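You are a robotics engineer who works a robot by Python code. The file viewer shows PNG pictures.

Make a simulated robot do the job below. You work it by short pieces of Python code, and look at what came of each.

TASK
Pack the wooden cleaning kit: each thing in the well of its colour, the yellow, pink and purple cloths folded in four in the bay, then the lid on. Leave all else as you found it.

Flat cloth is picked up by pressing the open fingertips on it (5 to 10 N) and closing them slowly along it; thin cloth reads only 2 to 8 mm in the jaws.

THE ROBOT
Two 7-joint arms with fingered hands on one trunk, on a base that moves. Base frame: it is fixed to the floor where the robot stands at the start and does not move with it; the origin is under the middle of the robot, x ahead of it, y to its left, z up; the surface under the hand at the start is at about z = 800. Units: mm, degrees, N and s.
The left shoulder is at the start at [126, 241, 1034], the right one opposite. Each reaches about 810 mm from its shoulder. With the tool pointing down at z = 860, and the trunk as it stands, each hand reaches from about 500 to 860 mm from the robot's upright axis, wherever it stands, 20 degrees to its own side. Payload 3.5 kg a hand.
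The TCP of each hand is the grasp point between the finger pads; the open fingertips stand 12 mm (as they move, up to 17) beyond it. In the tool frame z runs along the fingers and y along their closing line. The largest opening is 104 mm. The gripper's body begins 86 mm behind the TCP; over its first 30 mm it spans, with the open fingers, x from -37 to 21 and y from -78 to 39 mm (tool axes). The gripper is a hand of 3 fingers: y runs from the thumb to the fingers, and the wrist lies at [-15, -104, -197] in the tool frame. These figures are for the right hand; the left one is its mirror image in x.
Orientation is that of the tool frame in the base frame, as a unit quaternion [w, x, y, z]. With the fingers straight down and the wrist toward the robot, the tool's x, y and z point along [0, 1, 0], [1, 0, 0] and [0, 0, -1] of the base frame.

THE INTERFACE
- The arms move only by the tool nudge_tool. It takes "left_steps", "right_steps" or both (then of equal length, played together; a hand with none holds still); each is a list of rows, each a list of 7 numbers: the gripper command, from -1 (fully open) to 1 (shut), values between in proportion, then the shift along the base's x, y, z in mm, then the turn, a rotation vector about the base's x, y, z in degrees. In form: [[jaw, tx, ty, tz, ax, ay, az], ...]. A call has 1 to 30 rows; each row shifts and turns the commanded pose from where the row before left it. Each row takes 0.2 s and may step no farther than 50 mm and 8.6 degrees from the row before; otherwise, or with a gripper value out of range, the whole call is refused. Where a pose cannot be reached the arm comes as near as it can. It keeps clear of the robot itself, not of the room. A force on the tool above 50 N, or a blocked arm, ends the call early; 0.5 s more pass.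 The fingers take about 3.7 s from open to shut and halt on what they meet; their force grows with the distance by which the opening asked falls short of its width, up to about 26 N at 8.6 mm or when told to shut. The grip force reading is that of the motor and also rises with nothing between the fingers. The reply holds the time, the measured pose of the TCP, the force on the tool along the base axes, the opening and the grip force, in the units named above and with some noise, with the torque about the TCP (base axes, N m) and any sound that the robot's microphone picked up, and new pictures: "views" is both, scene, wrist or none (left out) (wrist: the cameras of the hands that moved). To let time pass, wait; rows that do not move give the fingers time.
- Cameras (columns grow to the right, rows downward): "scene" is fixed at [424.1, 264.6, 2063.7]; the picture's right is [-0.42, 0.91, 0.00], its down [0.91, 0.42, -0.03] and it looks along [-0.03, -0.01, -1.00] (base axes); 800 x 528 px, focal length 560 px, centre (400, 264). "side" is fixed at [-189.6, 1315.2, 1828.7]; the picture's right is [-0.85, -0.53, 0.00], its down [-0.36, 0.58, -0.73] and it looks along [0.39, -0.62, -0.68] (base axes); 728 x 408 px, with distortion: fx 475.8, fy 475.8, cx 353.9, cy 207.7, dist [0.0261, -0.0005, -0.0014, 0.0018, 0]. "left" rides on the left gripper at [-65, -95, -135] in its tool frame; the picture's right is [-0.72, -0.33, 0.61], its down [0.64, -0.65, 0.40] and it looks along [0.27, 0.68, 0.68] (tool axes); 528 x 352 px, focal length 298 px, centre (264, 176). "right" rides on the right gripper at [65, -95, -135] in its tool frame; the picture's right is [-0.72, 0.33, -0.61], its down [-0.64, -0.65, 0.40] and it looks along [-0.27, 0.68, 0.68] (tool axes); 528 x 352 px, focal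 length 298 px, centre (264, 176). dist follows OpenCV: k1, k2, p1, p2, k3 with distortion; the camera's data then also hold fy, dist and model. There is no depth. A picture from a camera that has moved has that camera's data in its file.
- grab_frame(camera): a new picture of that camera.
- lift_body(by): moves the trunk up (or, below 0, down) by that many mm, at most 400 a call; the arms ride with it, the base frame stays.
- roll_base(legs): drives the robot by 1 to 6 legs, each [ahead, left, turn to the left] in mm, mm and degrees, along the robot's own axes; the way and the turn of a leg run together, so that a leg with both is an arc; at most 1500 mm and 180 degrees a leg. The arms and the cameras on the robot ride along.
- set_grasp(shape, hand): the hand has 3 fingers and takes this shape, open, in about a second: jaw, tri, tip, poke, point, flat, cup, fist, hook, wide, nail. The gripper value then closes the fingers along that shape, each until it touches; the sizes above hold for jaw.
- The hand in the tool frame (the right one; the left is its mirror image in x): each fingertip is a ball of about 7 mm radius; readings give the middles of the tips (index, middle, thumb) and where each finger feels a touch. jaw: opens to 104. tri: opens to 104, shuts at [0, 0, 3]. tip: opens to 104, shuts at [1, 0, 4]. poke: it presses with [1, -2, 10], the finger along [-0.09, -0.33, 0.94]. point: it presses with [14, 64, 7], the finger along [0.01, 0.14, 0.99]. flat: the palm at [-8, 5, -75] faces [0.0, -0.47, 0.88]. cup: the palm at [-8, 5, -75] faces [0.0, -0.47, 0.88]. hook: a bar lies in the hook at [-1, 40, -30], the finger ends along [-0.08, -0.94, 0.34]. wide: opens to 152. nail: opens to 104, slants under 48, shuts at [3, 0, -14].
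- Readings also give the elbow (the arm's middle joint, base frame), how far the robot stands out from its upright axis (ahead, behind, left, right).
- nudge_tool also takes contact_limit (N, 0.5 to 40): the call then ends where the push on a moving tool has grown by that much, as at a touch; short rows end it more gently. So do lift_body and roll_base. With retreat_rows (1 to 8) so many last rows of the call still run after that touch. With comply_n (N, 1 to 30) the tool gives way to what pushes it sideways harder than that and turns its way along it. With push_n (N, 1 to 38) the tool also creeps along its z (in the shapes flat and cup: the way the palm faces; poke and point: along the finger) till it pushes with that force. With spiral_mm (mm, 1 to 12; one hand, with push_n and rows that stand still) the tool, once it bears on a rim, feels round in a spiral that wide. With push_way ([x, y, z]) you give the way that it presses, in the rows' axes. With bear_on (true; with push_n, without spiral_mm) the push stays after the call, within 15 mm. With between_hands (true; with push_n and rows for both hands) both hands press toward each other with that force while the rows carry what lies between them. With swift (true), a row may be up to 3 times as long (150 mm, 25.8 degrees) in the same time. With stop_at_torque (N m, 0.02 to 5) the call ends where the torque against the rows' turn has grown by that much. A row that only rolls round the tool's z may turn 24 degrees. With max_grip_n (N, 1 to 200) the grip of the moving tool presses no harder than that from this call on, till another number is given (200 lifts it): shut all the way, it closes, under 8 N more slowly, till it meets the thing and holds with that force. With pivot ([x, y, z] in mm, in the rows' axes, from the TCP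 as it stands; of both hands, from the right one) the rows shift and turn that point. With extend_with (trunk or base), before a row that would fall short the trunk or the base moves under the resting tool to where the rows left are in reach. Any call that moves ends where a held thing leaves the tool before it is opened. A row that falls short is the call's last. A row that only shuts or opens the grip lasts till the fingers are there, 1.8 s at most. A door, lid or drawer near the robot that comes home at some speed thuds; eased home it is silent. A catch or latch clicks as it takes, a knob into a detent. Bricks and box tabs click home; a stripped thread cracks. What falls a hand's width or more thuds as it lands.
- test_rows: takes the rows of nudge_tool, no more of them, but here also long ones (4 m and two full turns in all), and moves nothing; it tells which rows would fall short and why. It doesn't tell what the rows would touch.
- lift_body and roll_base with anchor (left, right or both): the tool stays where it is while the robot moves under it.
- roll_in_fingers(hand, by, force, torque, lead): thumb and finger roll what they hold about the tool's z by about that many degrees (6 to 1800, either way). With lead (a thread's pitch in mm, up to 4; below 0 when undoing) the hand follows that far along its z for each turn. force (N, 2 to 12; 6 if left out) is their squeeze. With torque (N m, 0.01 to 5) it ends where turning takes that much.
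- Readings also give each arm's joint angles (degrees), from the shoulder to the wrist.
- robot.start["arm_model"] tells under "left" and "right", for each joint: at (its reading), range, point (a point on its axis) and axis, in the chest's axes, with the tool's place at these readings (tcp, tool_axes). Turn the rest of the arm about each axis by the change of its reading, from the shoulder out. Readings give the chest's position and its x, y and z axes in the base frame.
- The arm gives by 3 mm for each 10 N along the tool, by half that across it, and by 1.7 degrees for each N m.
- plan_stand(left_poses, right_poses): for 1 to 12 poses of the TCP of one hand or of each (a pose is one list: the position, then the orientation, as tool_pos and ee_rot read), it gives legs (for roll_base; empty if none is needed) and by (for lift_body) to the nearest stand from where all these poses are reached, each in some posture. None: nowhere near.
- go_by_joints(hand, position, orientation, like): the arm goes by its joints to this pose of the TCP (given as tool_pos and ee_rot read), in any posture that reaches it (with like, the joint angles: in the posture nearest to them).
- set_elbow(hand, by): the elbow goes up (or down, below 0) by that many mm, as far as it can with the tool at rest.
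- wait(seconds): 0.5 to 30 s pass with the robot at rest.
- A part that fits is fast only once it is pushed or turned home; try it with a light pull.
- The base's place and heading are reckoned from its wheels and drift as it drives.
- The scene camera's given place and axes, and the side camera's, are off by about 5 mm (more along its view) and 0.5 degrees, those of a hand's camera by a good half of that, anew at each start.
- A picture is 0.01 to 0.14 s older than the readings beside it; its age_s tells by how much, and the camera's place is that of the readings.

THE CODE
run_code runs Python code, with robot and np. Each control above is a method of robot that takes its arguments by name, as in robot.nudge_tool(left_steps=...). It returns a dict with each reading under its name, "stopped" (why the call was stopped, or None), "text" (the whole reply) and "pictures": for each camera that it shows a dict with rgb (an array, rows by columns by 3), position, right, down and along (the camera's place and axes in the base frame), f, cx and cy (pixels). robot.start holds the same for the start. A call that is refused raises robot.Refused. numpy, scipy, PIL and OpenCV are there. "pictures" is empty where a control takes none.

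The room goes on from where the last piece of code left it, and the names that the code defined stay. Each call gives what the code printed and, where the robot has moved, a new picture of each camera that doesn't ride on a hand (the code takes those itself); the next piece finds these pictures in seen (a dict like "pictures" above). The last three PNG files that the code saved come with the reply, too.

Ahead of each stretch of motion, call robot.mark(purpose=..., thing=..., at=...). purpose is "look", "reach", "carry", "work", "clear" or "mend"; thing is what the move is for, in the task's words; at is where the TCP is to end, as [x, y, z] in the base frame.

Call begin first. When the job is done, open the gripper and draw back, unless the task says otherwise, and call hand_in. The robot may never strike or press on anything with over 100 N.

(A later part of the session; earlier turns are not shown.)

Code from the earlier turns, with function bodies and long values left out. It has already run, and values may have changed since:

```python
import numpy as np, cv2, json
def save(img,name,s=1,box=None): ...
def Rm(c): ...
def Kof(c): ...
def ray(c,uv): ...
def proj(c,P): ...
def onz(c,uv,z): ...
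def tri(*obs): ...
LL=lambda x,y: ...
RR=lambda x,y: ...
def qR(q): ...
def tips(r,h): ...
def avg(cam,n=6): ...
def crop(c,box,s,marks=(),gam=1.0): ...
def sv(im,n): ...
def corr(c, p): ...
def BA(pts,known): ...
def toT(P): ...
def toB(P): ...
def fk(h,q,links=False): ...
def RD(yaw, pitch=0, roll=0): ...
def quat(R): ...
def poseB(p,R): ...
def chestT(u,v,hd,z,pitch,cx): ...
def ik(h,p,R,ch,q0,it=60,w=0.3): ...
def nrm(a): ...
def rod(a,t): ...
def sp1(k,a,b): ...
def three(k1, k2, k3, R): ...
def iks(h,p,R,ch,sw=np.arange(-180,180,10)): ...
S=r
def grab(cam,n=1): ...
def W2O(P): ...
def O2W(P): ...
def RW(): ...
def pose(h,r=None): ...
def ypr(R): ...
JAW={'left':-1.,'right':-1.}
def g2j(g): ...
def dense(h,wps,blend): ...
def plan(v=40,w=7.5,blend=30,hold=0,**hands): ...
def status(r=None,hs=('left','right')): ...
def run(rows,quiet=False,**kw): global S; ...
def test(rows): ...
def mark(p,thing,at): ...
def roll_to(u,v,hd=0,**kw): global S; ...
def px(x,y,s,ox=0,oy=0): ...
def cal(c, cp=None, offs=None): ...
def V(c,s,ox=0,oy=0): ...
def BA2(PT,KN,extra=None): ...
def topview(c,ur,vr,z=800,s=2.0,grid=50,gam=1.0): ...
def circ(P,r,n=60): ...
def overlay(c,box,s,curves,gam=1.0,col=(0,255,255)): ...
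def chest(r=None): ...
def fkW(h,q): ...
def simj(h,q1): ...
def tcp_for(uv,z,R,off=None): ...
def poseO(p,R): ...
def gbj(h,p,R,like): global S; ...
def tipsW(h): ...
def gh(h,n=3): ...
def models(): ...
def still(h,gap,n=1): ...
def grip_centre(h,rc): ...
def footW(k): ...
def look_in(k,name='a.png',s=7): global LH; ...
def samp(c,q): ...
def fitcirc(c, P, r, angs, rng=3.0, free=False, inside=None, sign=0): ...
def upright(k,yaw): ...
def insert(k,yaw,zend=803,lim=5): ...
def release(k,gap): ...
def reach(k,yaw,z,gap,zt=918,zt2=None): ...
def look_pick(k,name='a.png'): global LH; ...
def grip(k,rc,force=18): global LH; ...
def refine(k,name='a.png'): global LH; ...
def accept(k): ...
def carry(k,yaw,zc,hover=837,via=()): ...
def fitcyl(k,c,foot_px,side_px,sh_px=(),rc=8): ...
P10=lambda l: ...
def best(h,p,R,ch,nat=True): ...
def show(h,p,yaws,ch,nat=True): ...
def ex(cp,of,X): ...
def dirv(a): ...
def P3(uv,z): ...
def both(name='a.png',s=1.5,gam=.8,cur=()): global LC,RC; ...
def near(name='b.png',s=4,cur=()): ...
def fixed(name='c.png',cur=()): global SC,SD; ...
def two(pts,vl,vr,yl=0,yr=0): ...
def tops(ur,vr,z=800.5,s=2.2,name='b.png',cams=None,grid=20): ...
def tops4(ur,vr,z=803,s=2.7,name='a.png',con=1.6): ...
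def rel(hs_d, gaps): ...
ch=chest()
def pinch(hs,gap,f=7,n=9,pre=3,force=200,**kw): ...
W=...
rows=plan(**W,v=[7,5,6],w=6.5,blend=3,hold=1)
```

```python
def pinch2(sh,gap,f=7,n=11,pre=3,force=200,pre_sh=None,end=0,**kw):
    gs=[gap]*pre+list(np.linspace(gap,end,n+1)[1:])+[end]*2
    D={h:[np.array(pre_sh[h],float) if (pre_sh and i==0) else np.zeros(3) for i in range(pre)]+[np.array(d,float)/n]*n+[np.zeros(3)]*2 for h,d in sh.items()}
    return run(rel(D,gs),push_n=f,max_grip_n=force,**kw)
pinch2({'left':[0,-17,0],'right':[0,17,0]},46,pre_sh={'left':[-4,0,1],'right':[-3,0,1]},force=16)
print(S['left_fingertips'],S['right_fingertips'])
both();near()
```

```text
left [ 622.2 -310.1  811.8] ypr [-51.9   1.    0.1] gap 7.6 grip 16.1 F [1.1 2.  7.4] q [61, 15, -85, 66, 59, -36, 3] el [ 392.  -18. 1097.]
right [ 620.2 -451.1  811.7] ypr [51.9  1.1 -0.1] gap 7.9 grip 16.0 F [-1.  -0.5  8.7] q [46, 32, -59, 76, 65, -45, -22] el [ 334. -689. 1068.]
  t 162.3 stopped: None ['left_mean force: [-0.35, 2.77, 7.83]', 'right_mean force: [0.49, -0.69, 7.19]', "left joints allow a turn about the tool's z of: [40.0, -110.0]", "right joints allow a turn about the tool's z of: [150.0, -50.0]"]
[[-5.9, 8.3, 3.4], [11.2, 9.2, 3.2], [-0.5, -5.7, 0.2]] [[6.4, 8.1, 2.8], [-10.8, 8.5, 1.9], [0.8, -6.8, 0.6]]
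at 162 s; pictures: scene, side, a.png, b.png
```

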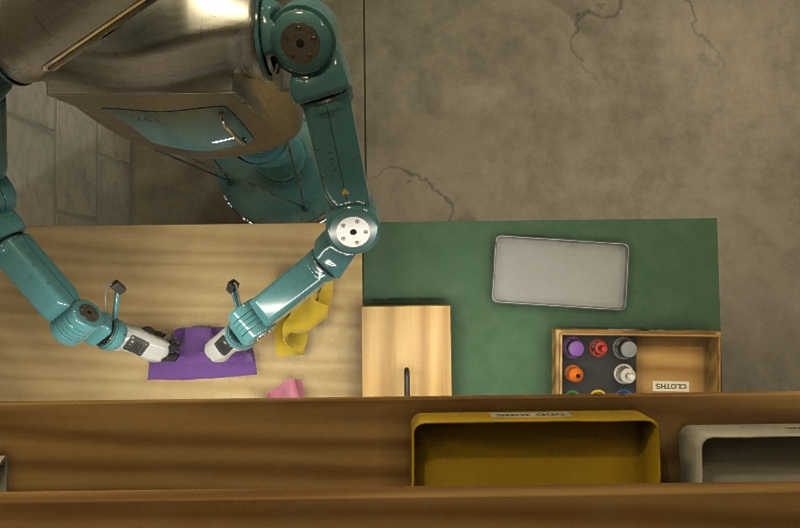

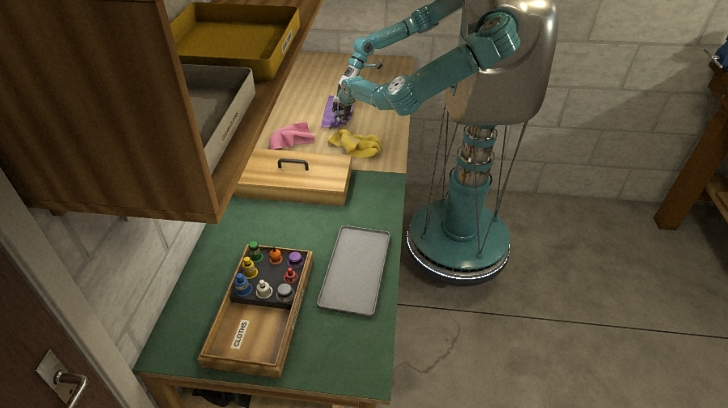

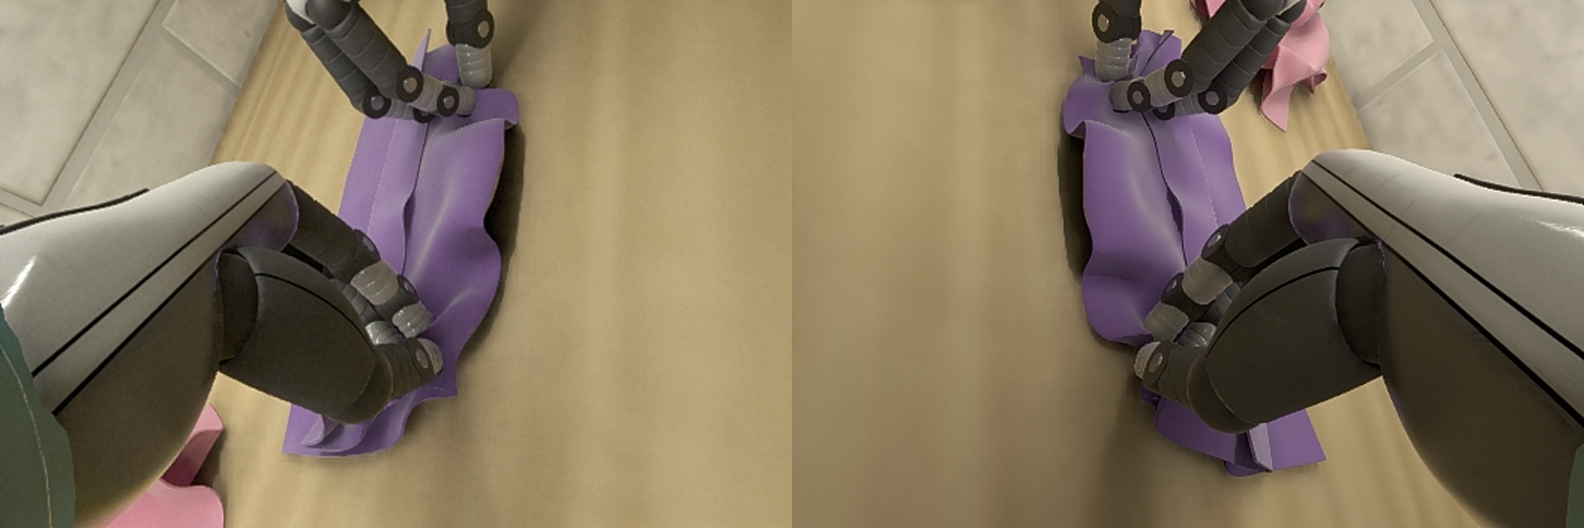

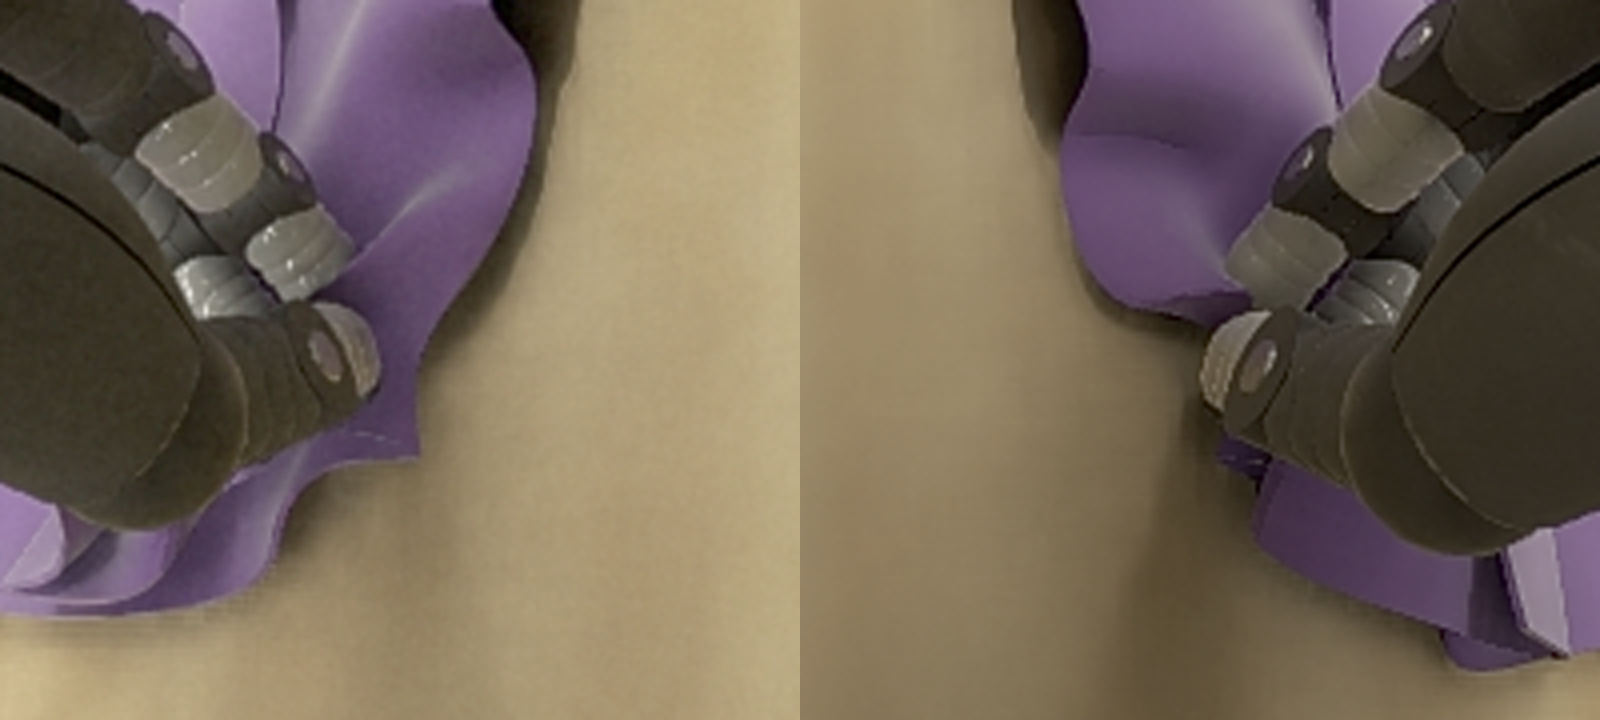

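```python
W=dict(left=[([622,-304,840],),([618,-295,935],RD(-45))],right=[([620,-457,840],),([618,-467,935],RD(45))])
mark('mend','purple cloth',[618,-295,935]);run(plan(**W,v=[10,20],blend=10,hold=3))
both();fixed()
```

```text
left [ 617.2 -295.4  931.3] ypr [-45.1  -0.3  -0.2] gap 6.8 grip 15.6 F [ 0.7 -1.6 -0.7] q [70, 24, -80, 88, 55, -54, 22] el [ 406.   25. 1145.]
right [ 617.8 -466.5  931.5] ypr [45.2 -0.1 -0.1] gap 6.1 grip 16.3 F [ 0.2  3.3 -0.1] q [53, 40, -55, 96, 60, -61, -1] el [ 338. -726. 1107.]
  t 165.1 stopped: None ['left_mean force: [1.35, -1.21, -0.44]', 'right_mean force: [-1.19, 3.01, 0.14]', "left joints allow a turn about the tool's z of: [70.0, -130.0]", "right joints allow a turn about the tool's z of: [100.0, -90.0]"]
at 166 s; pictures: scene, side, a.png, c.png
```

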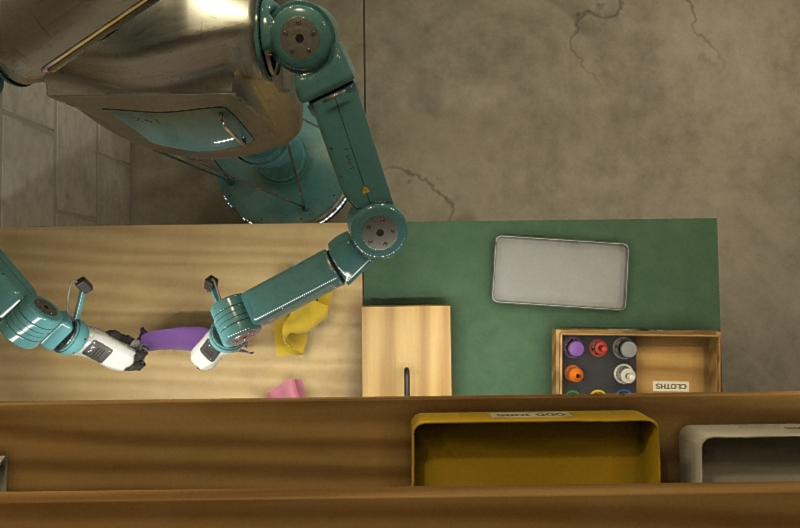

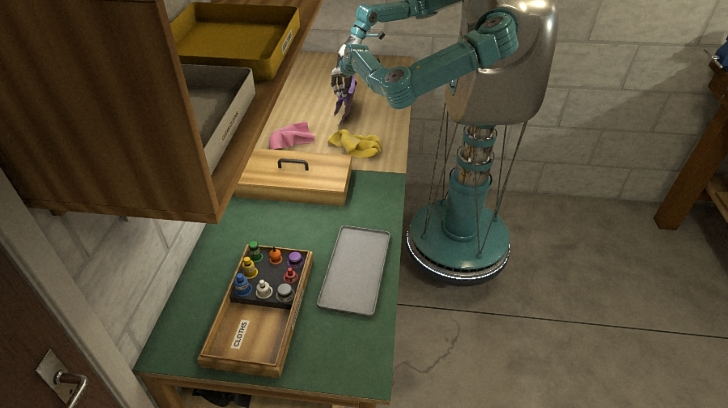

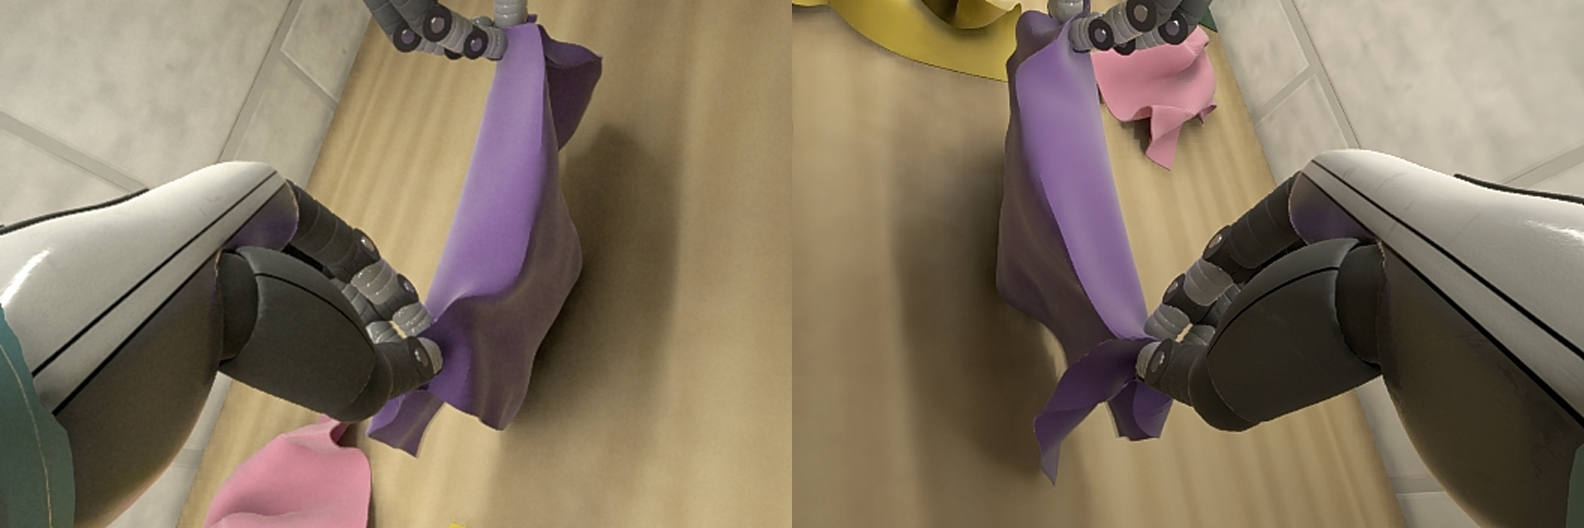

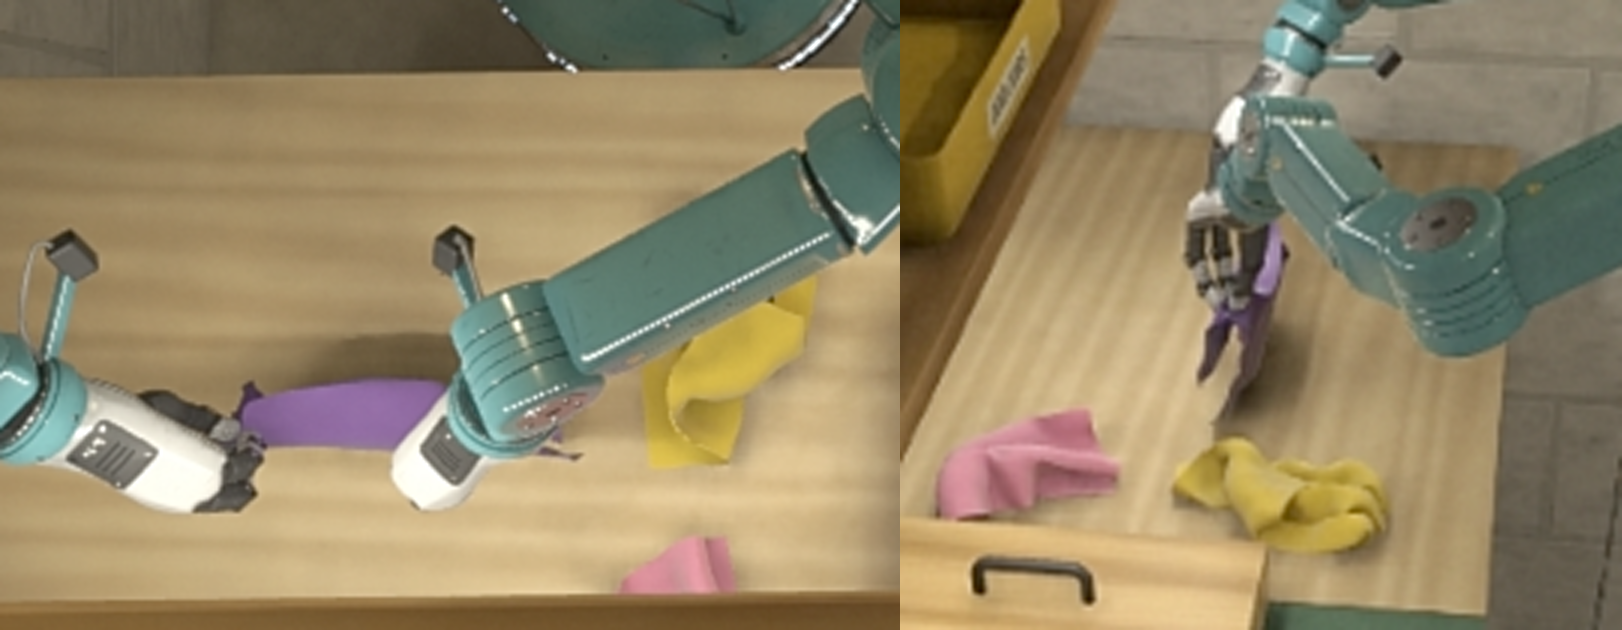

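```python
SD=grab('side',8);SC=grab('scene',8)
sv(np.hstack([crop(SD,(320,75,375,135),12,gam=.6),crop(LC,(225,215,345,335),6,gam=.5)]),'a.png')
sv(np.hstack([crop(RC,(135,210,275,340),5,gam=.5),crop(SC,(215,315,280,380),10,gam=.6)]),'b.png')
print(tri((cal(LC),px(368,434,1.5)),(cal(SD),px(300,385,4.01,260,20))))
print(tri((cal(LC),px(416,456,1.5)),(cal(SD),px(313,424,4.01,260,20)),(cal(SC),px(580,457,3,60,200))))
```

```text
(array([ 653.7, -251.8,  877.7]), [array([17.9, 11.9]), array([-3. , -3.2])])
(array([ 645.3, -251.9,  839.4]), [array([21.9,  5.2]), array([-3.7, -4. ]), array([ 3.5, -0.2])])
at 166 s; pictures: a.png, b.png
```

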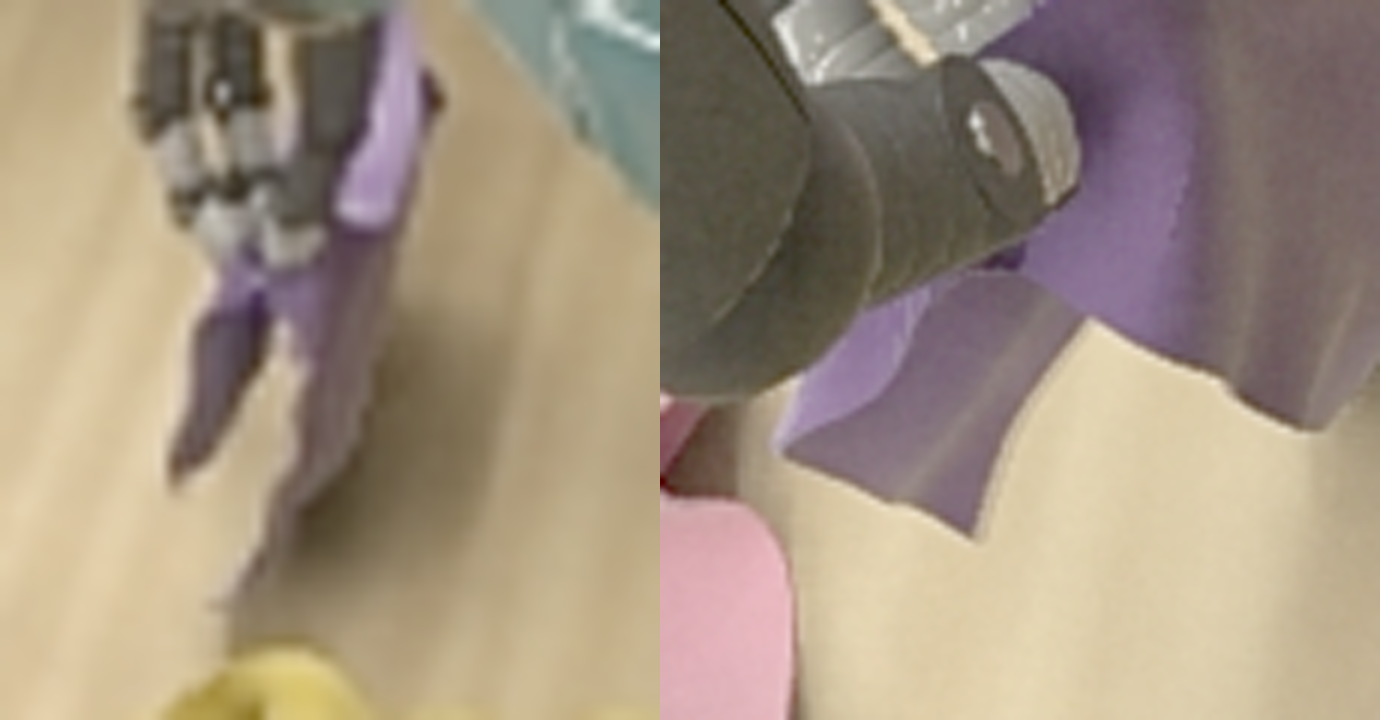

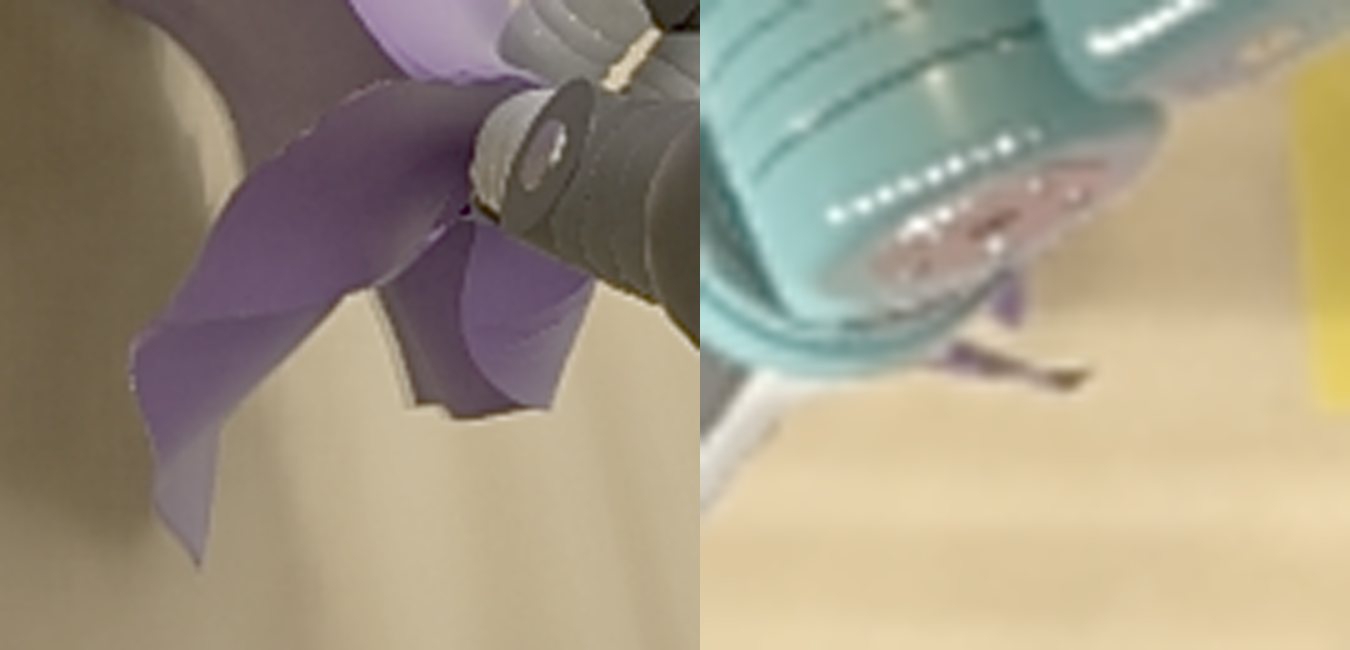

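```python
W=two([(590,890),(530,856),(490,842),(488,822)],-296,-466,-48,48)
mark('mend','purple cloth',[488,-296,822]);run(plan(**W,v=[16,16,12,7],blend=12,hold=2))
both();fixed();tops4((430,610),(-520,-240),name='b.png')
```

```text
left [ 487.7 -295.9  821. ] ypr [-47.8  -0.2   0.3] gap 5.4 grip 15.6 F [ 1.4 -1.1  0.2] q [51, 29, -86, 105, 27, -52, 37] el [ 344.   52. 1071.]
right [ 488.  -466.1  821.6] ypr [48.  -0.2  0.1] gap 6.1 grip 15.3 F [-0.1  2.4  0.1] q [30, 48, -58, 112, 42, -47, 7] el [ 249. -762. 1069.]
  t 169.9 stopped: None ['left_mean force: [1.69, -0.52, 0.51]', 'right_mean force: [-1.01, 2.13, 0.37]', "left joints allow a turn about the tool's z of: [180.0, -100.0]", "right joints allow a turn about the tool's z of: [120.0, -190.0]"]
at 170 s; pictures: scene, side, a.png, c.png, b.png
```

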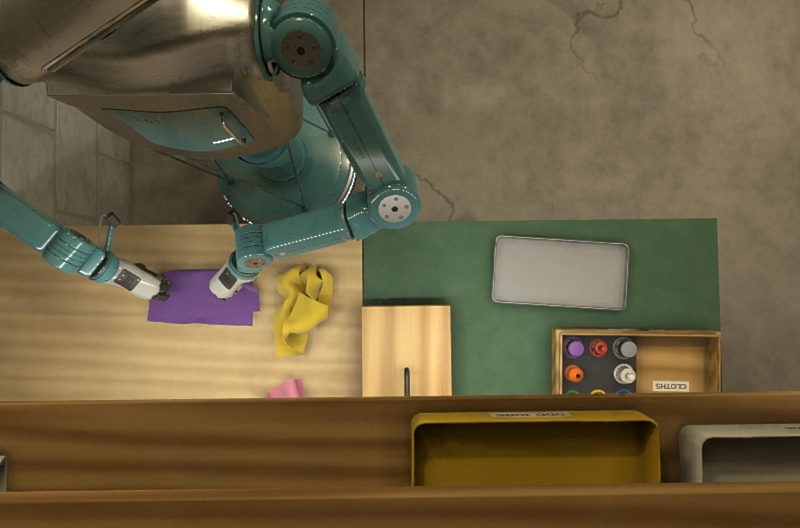

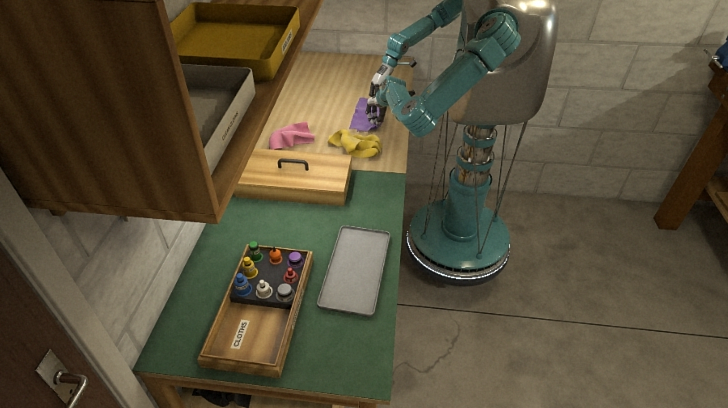

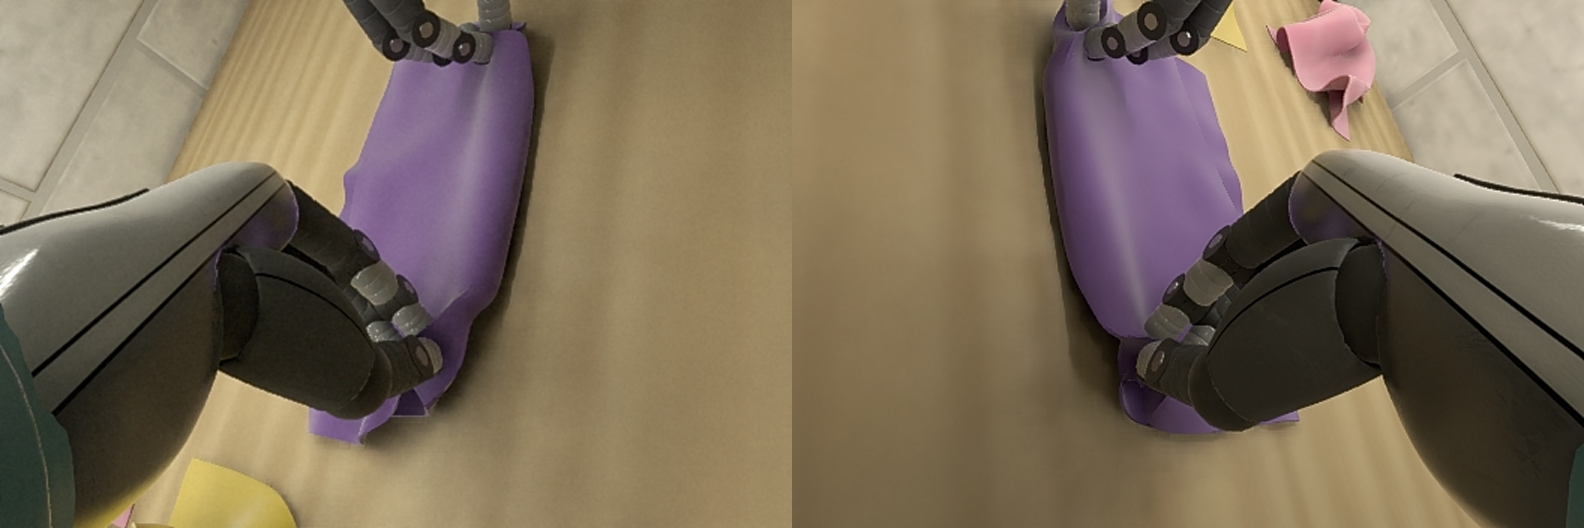

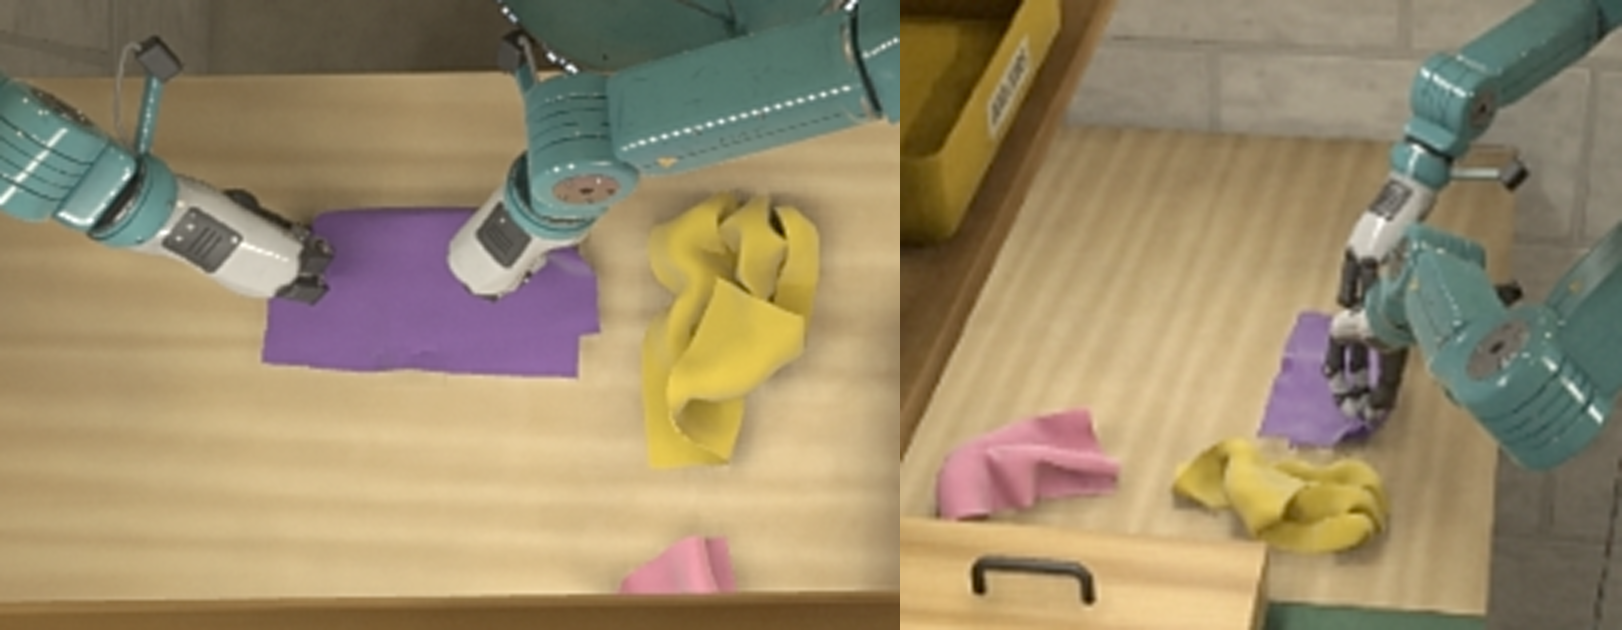

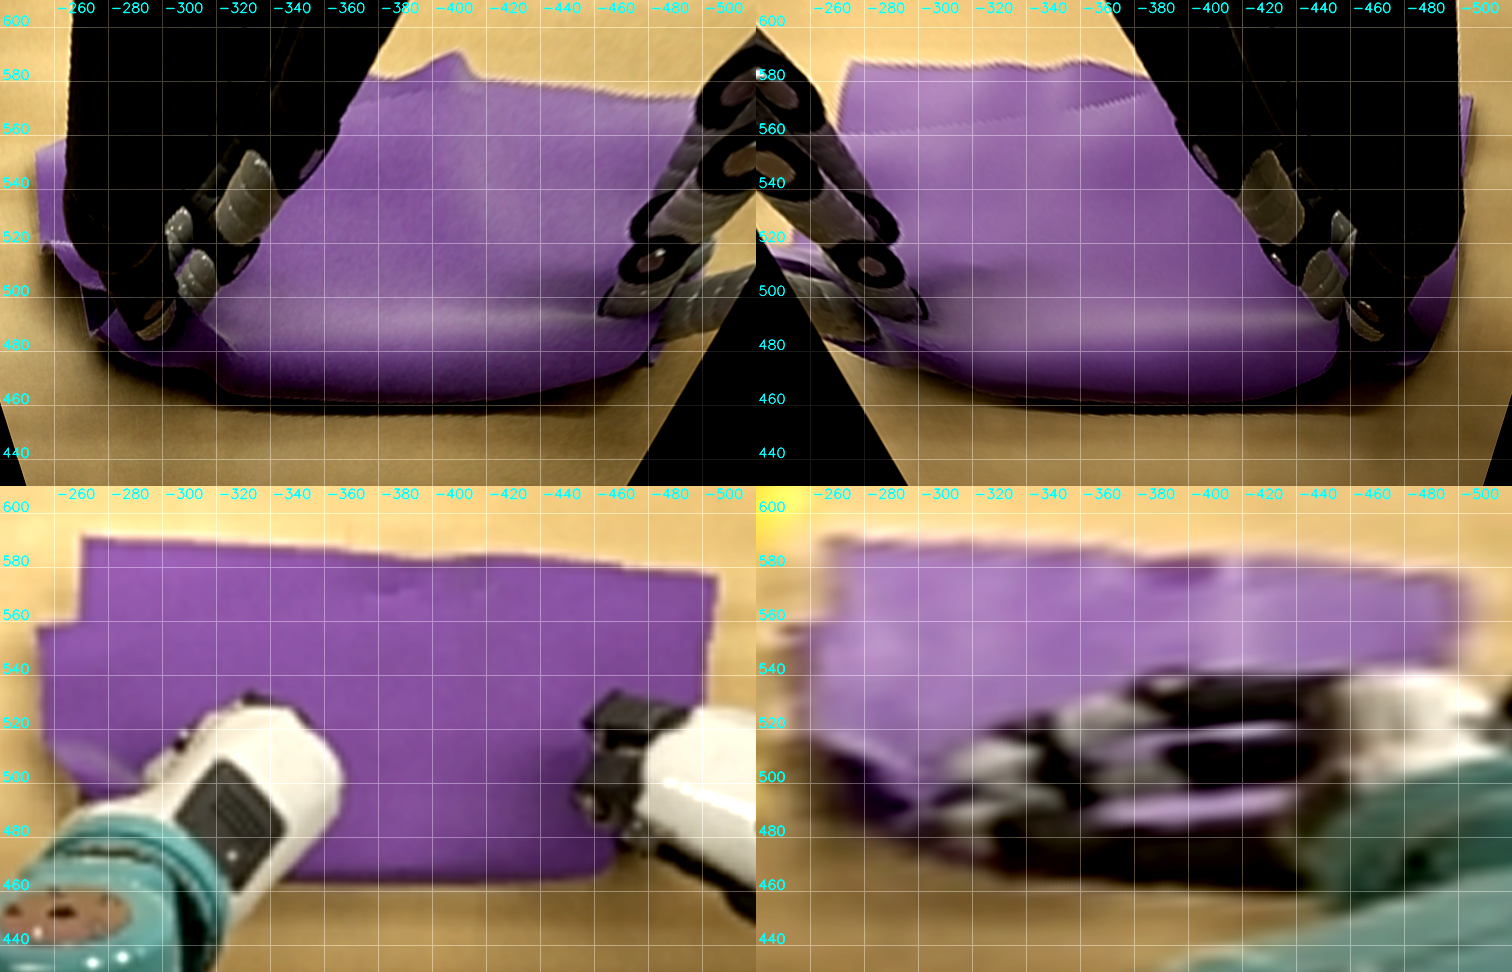

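```python
def unpinch(sh,gap,f=3,n=10,pre=4,g0=4):
    gs=[0]*pre+list(np.linspace(g0,gap,n+1)[1:])+[gap]
    D={h:[np.zeros(3)]*pre+[np.array(d,float)/n]*n+[np.zeros(3)] for h,d in sh.items()}
    return run(rel(D,gs),push_n=f)
mark('clear','purple cloth',[488,-280,813])
unpinch({'left':[0,16,0],'right':[0,-16,0]},46)
both();fixed();tops4((430,610),(-520,-240),name='b.png')
```

```text
left [ 487.6 -280.1  812.6] ypr [-47.9   0.3   0.2] gap 48.2 grip 0.0 F [0.  0.5 4.8] q [50, 32, -86, 105, 27, -49, 36] el [ 336.   65. 1071.]
right [ 487.7 -482.2  812.8] ypr [48.  -0.2 -0. ] gap 47.9 grip 0.1 F [-0.3 -0.1  2.5] q [29, 50, -58, 110, 44, -44, 5] el [ 244. -769. 1074.]
  t 173.4 stopped: None ["left joints allow a turn about the tool's z of: [190.0, -110.0]", "right joints allow a turn about the tool's z of: [130.0, -190.0]"]
at 174 s; pictures: scene, side, a.png, c.png, b.png
```

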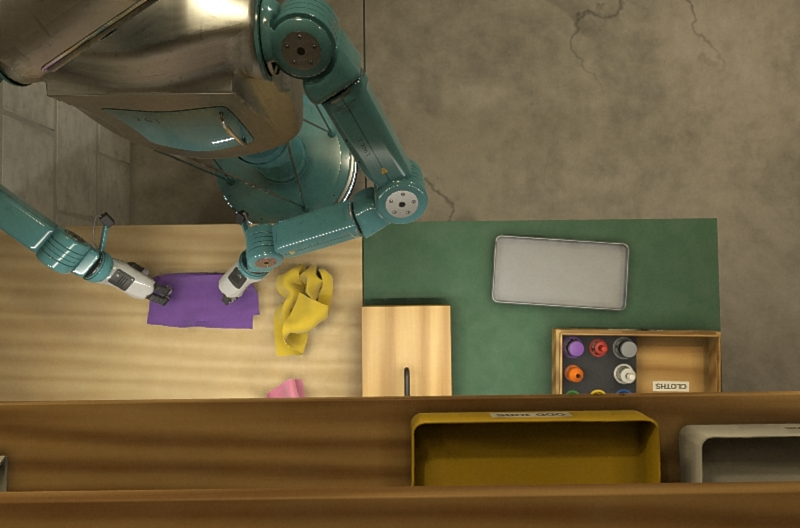

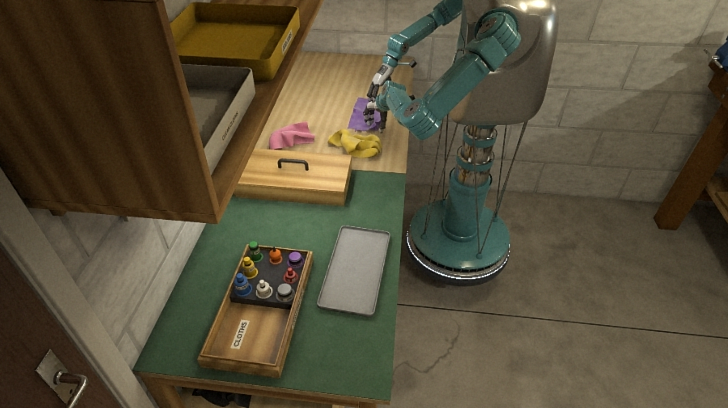

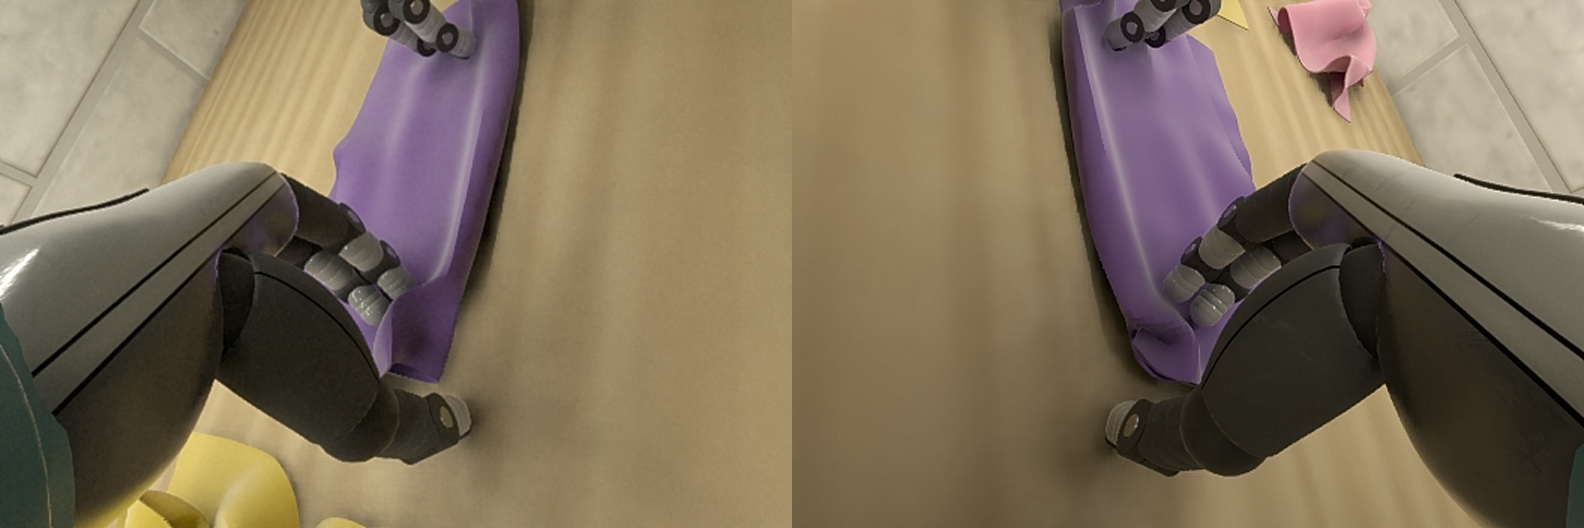

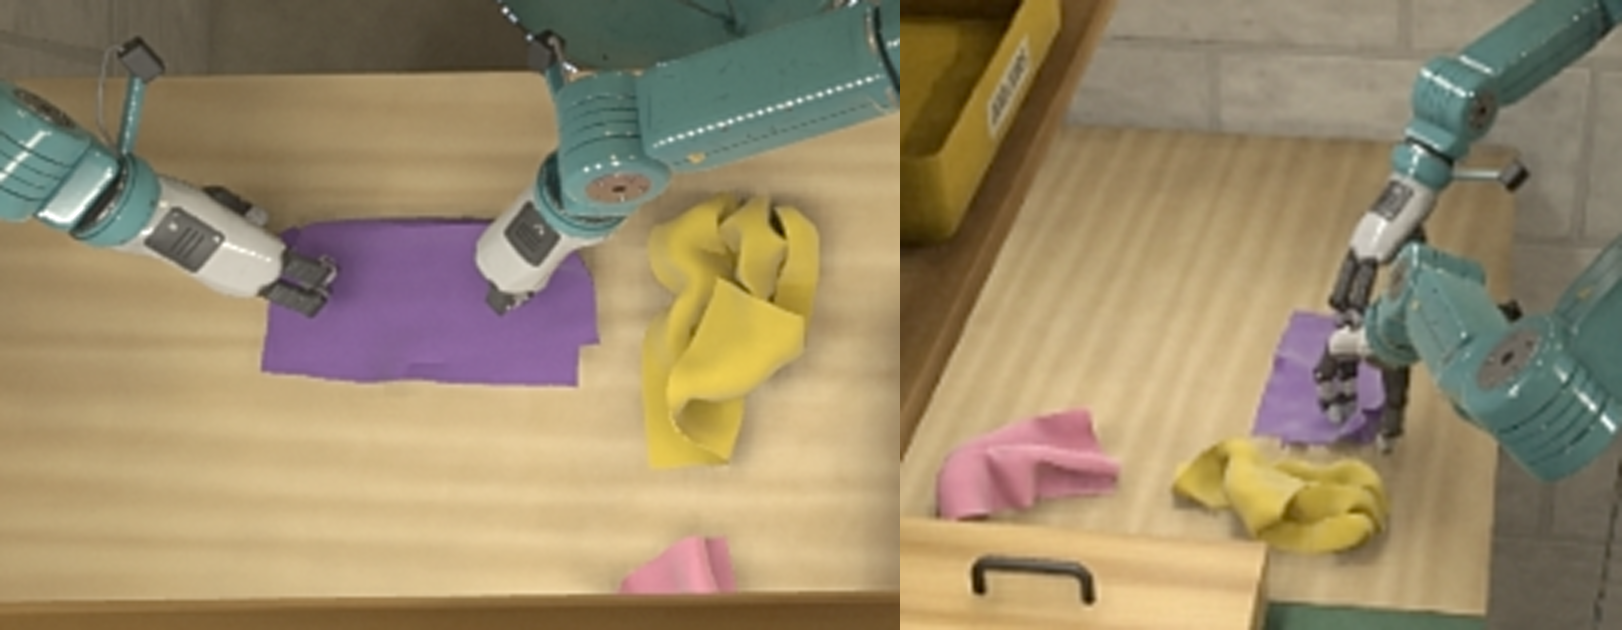

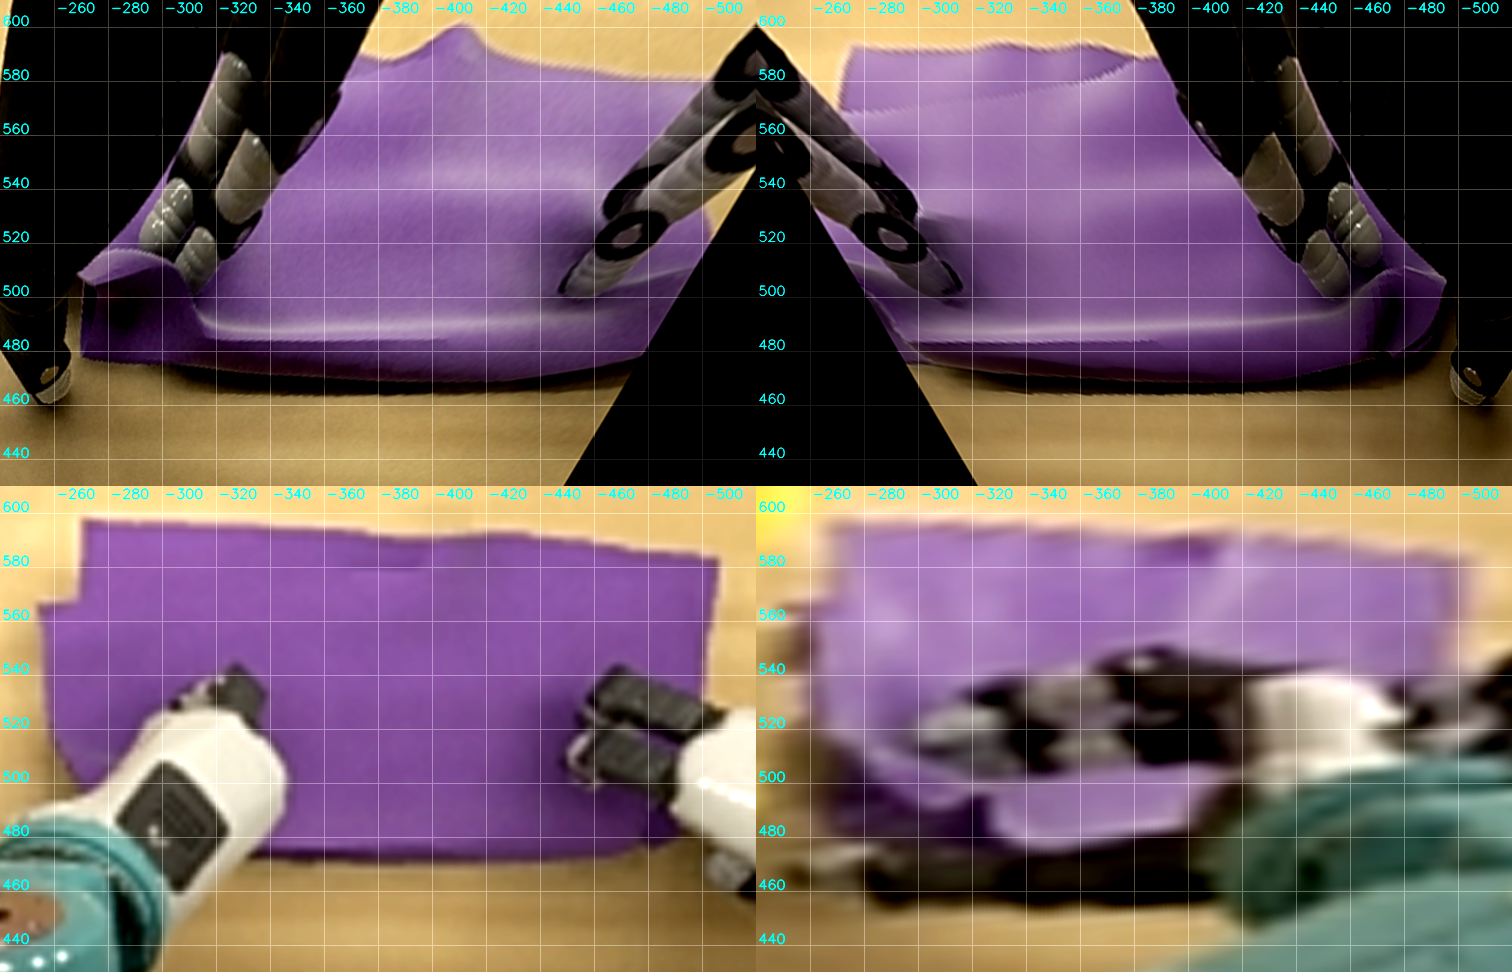

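```python
W=dict(left=[([488,-278,835],),([500,-250,890],RD(-50),30)],right=[([488,-484,835],),([500,-515,890],RD(40),30)])
mark('clear','purple cloth',[500,-250,890]);run(plan(**W,v=[12,24],blend=10,hold=1))
both();fixed();tops4((440,620),(-520,-240),name='b.png',con=1.4)
```

```text
left [ 499.9 -249.9  889. ] ypr [-50.   -0.2  -0. ] gap 29.9 grip 0.0 F [0.5 0.3 0. ] q [59, 40, -83, 115, 40, -54, 31] el [ 346.  100. 1116.]
right [ 500.8 -515.1  888.7] ypr [40.   0.2  0.3] gap 28.1 grip 0.1 F [-0.3  0.6  0. ] q [31, 59, -51, 120, 48, -52, 14] el [ 239. -798. 1111.]
  t 175.4 stopped: None ["left joints allow a turn about the tool's z of: [190.0, -80.0]", "right joints allow a turn about the tool's z of: [110.0, -200.0]"]
at 175 s; pictures: scene, side, a.png, c.png, b.png
```

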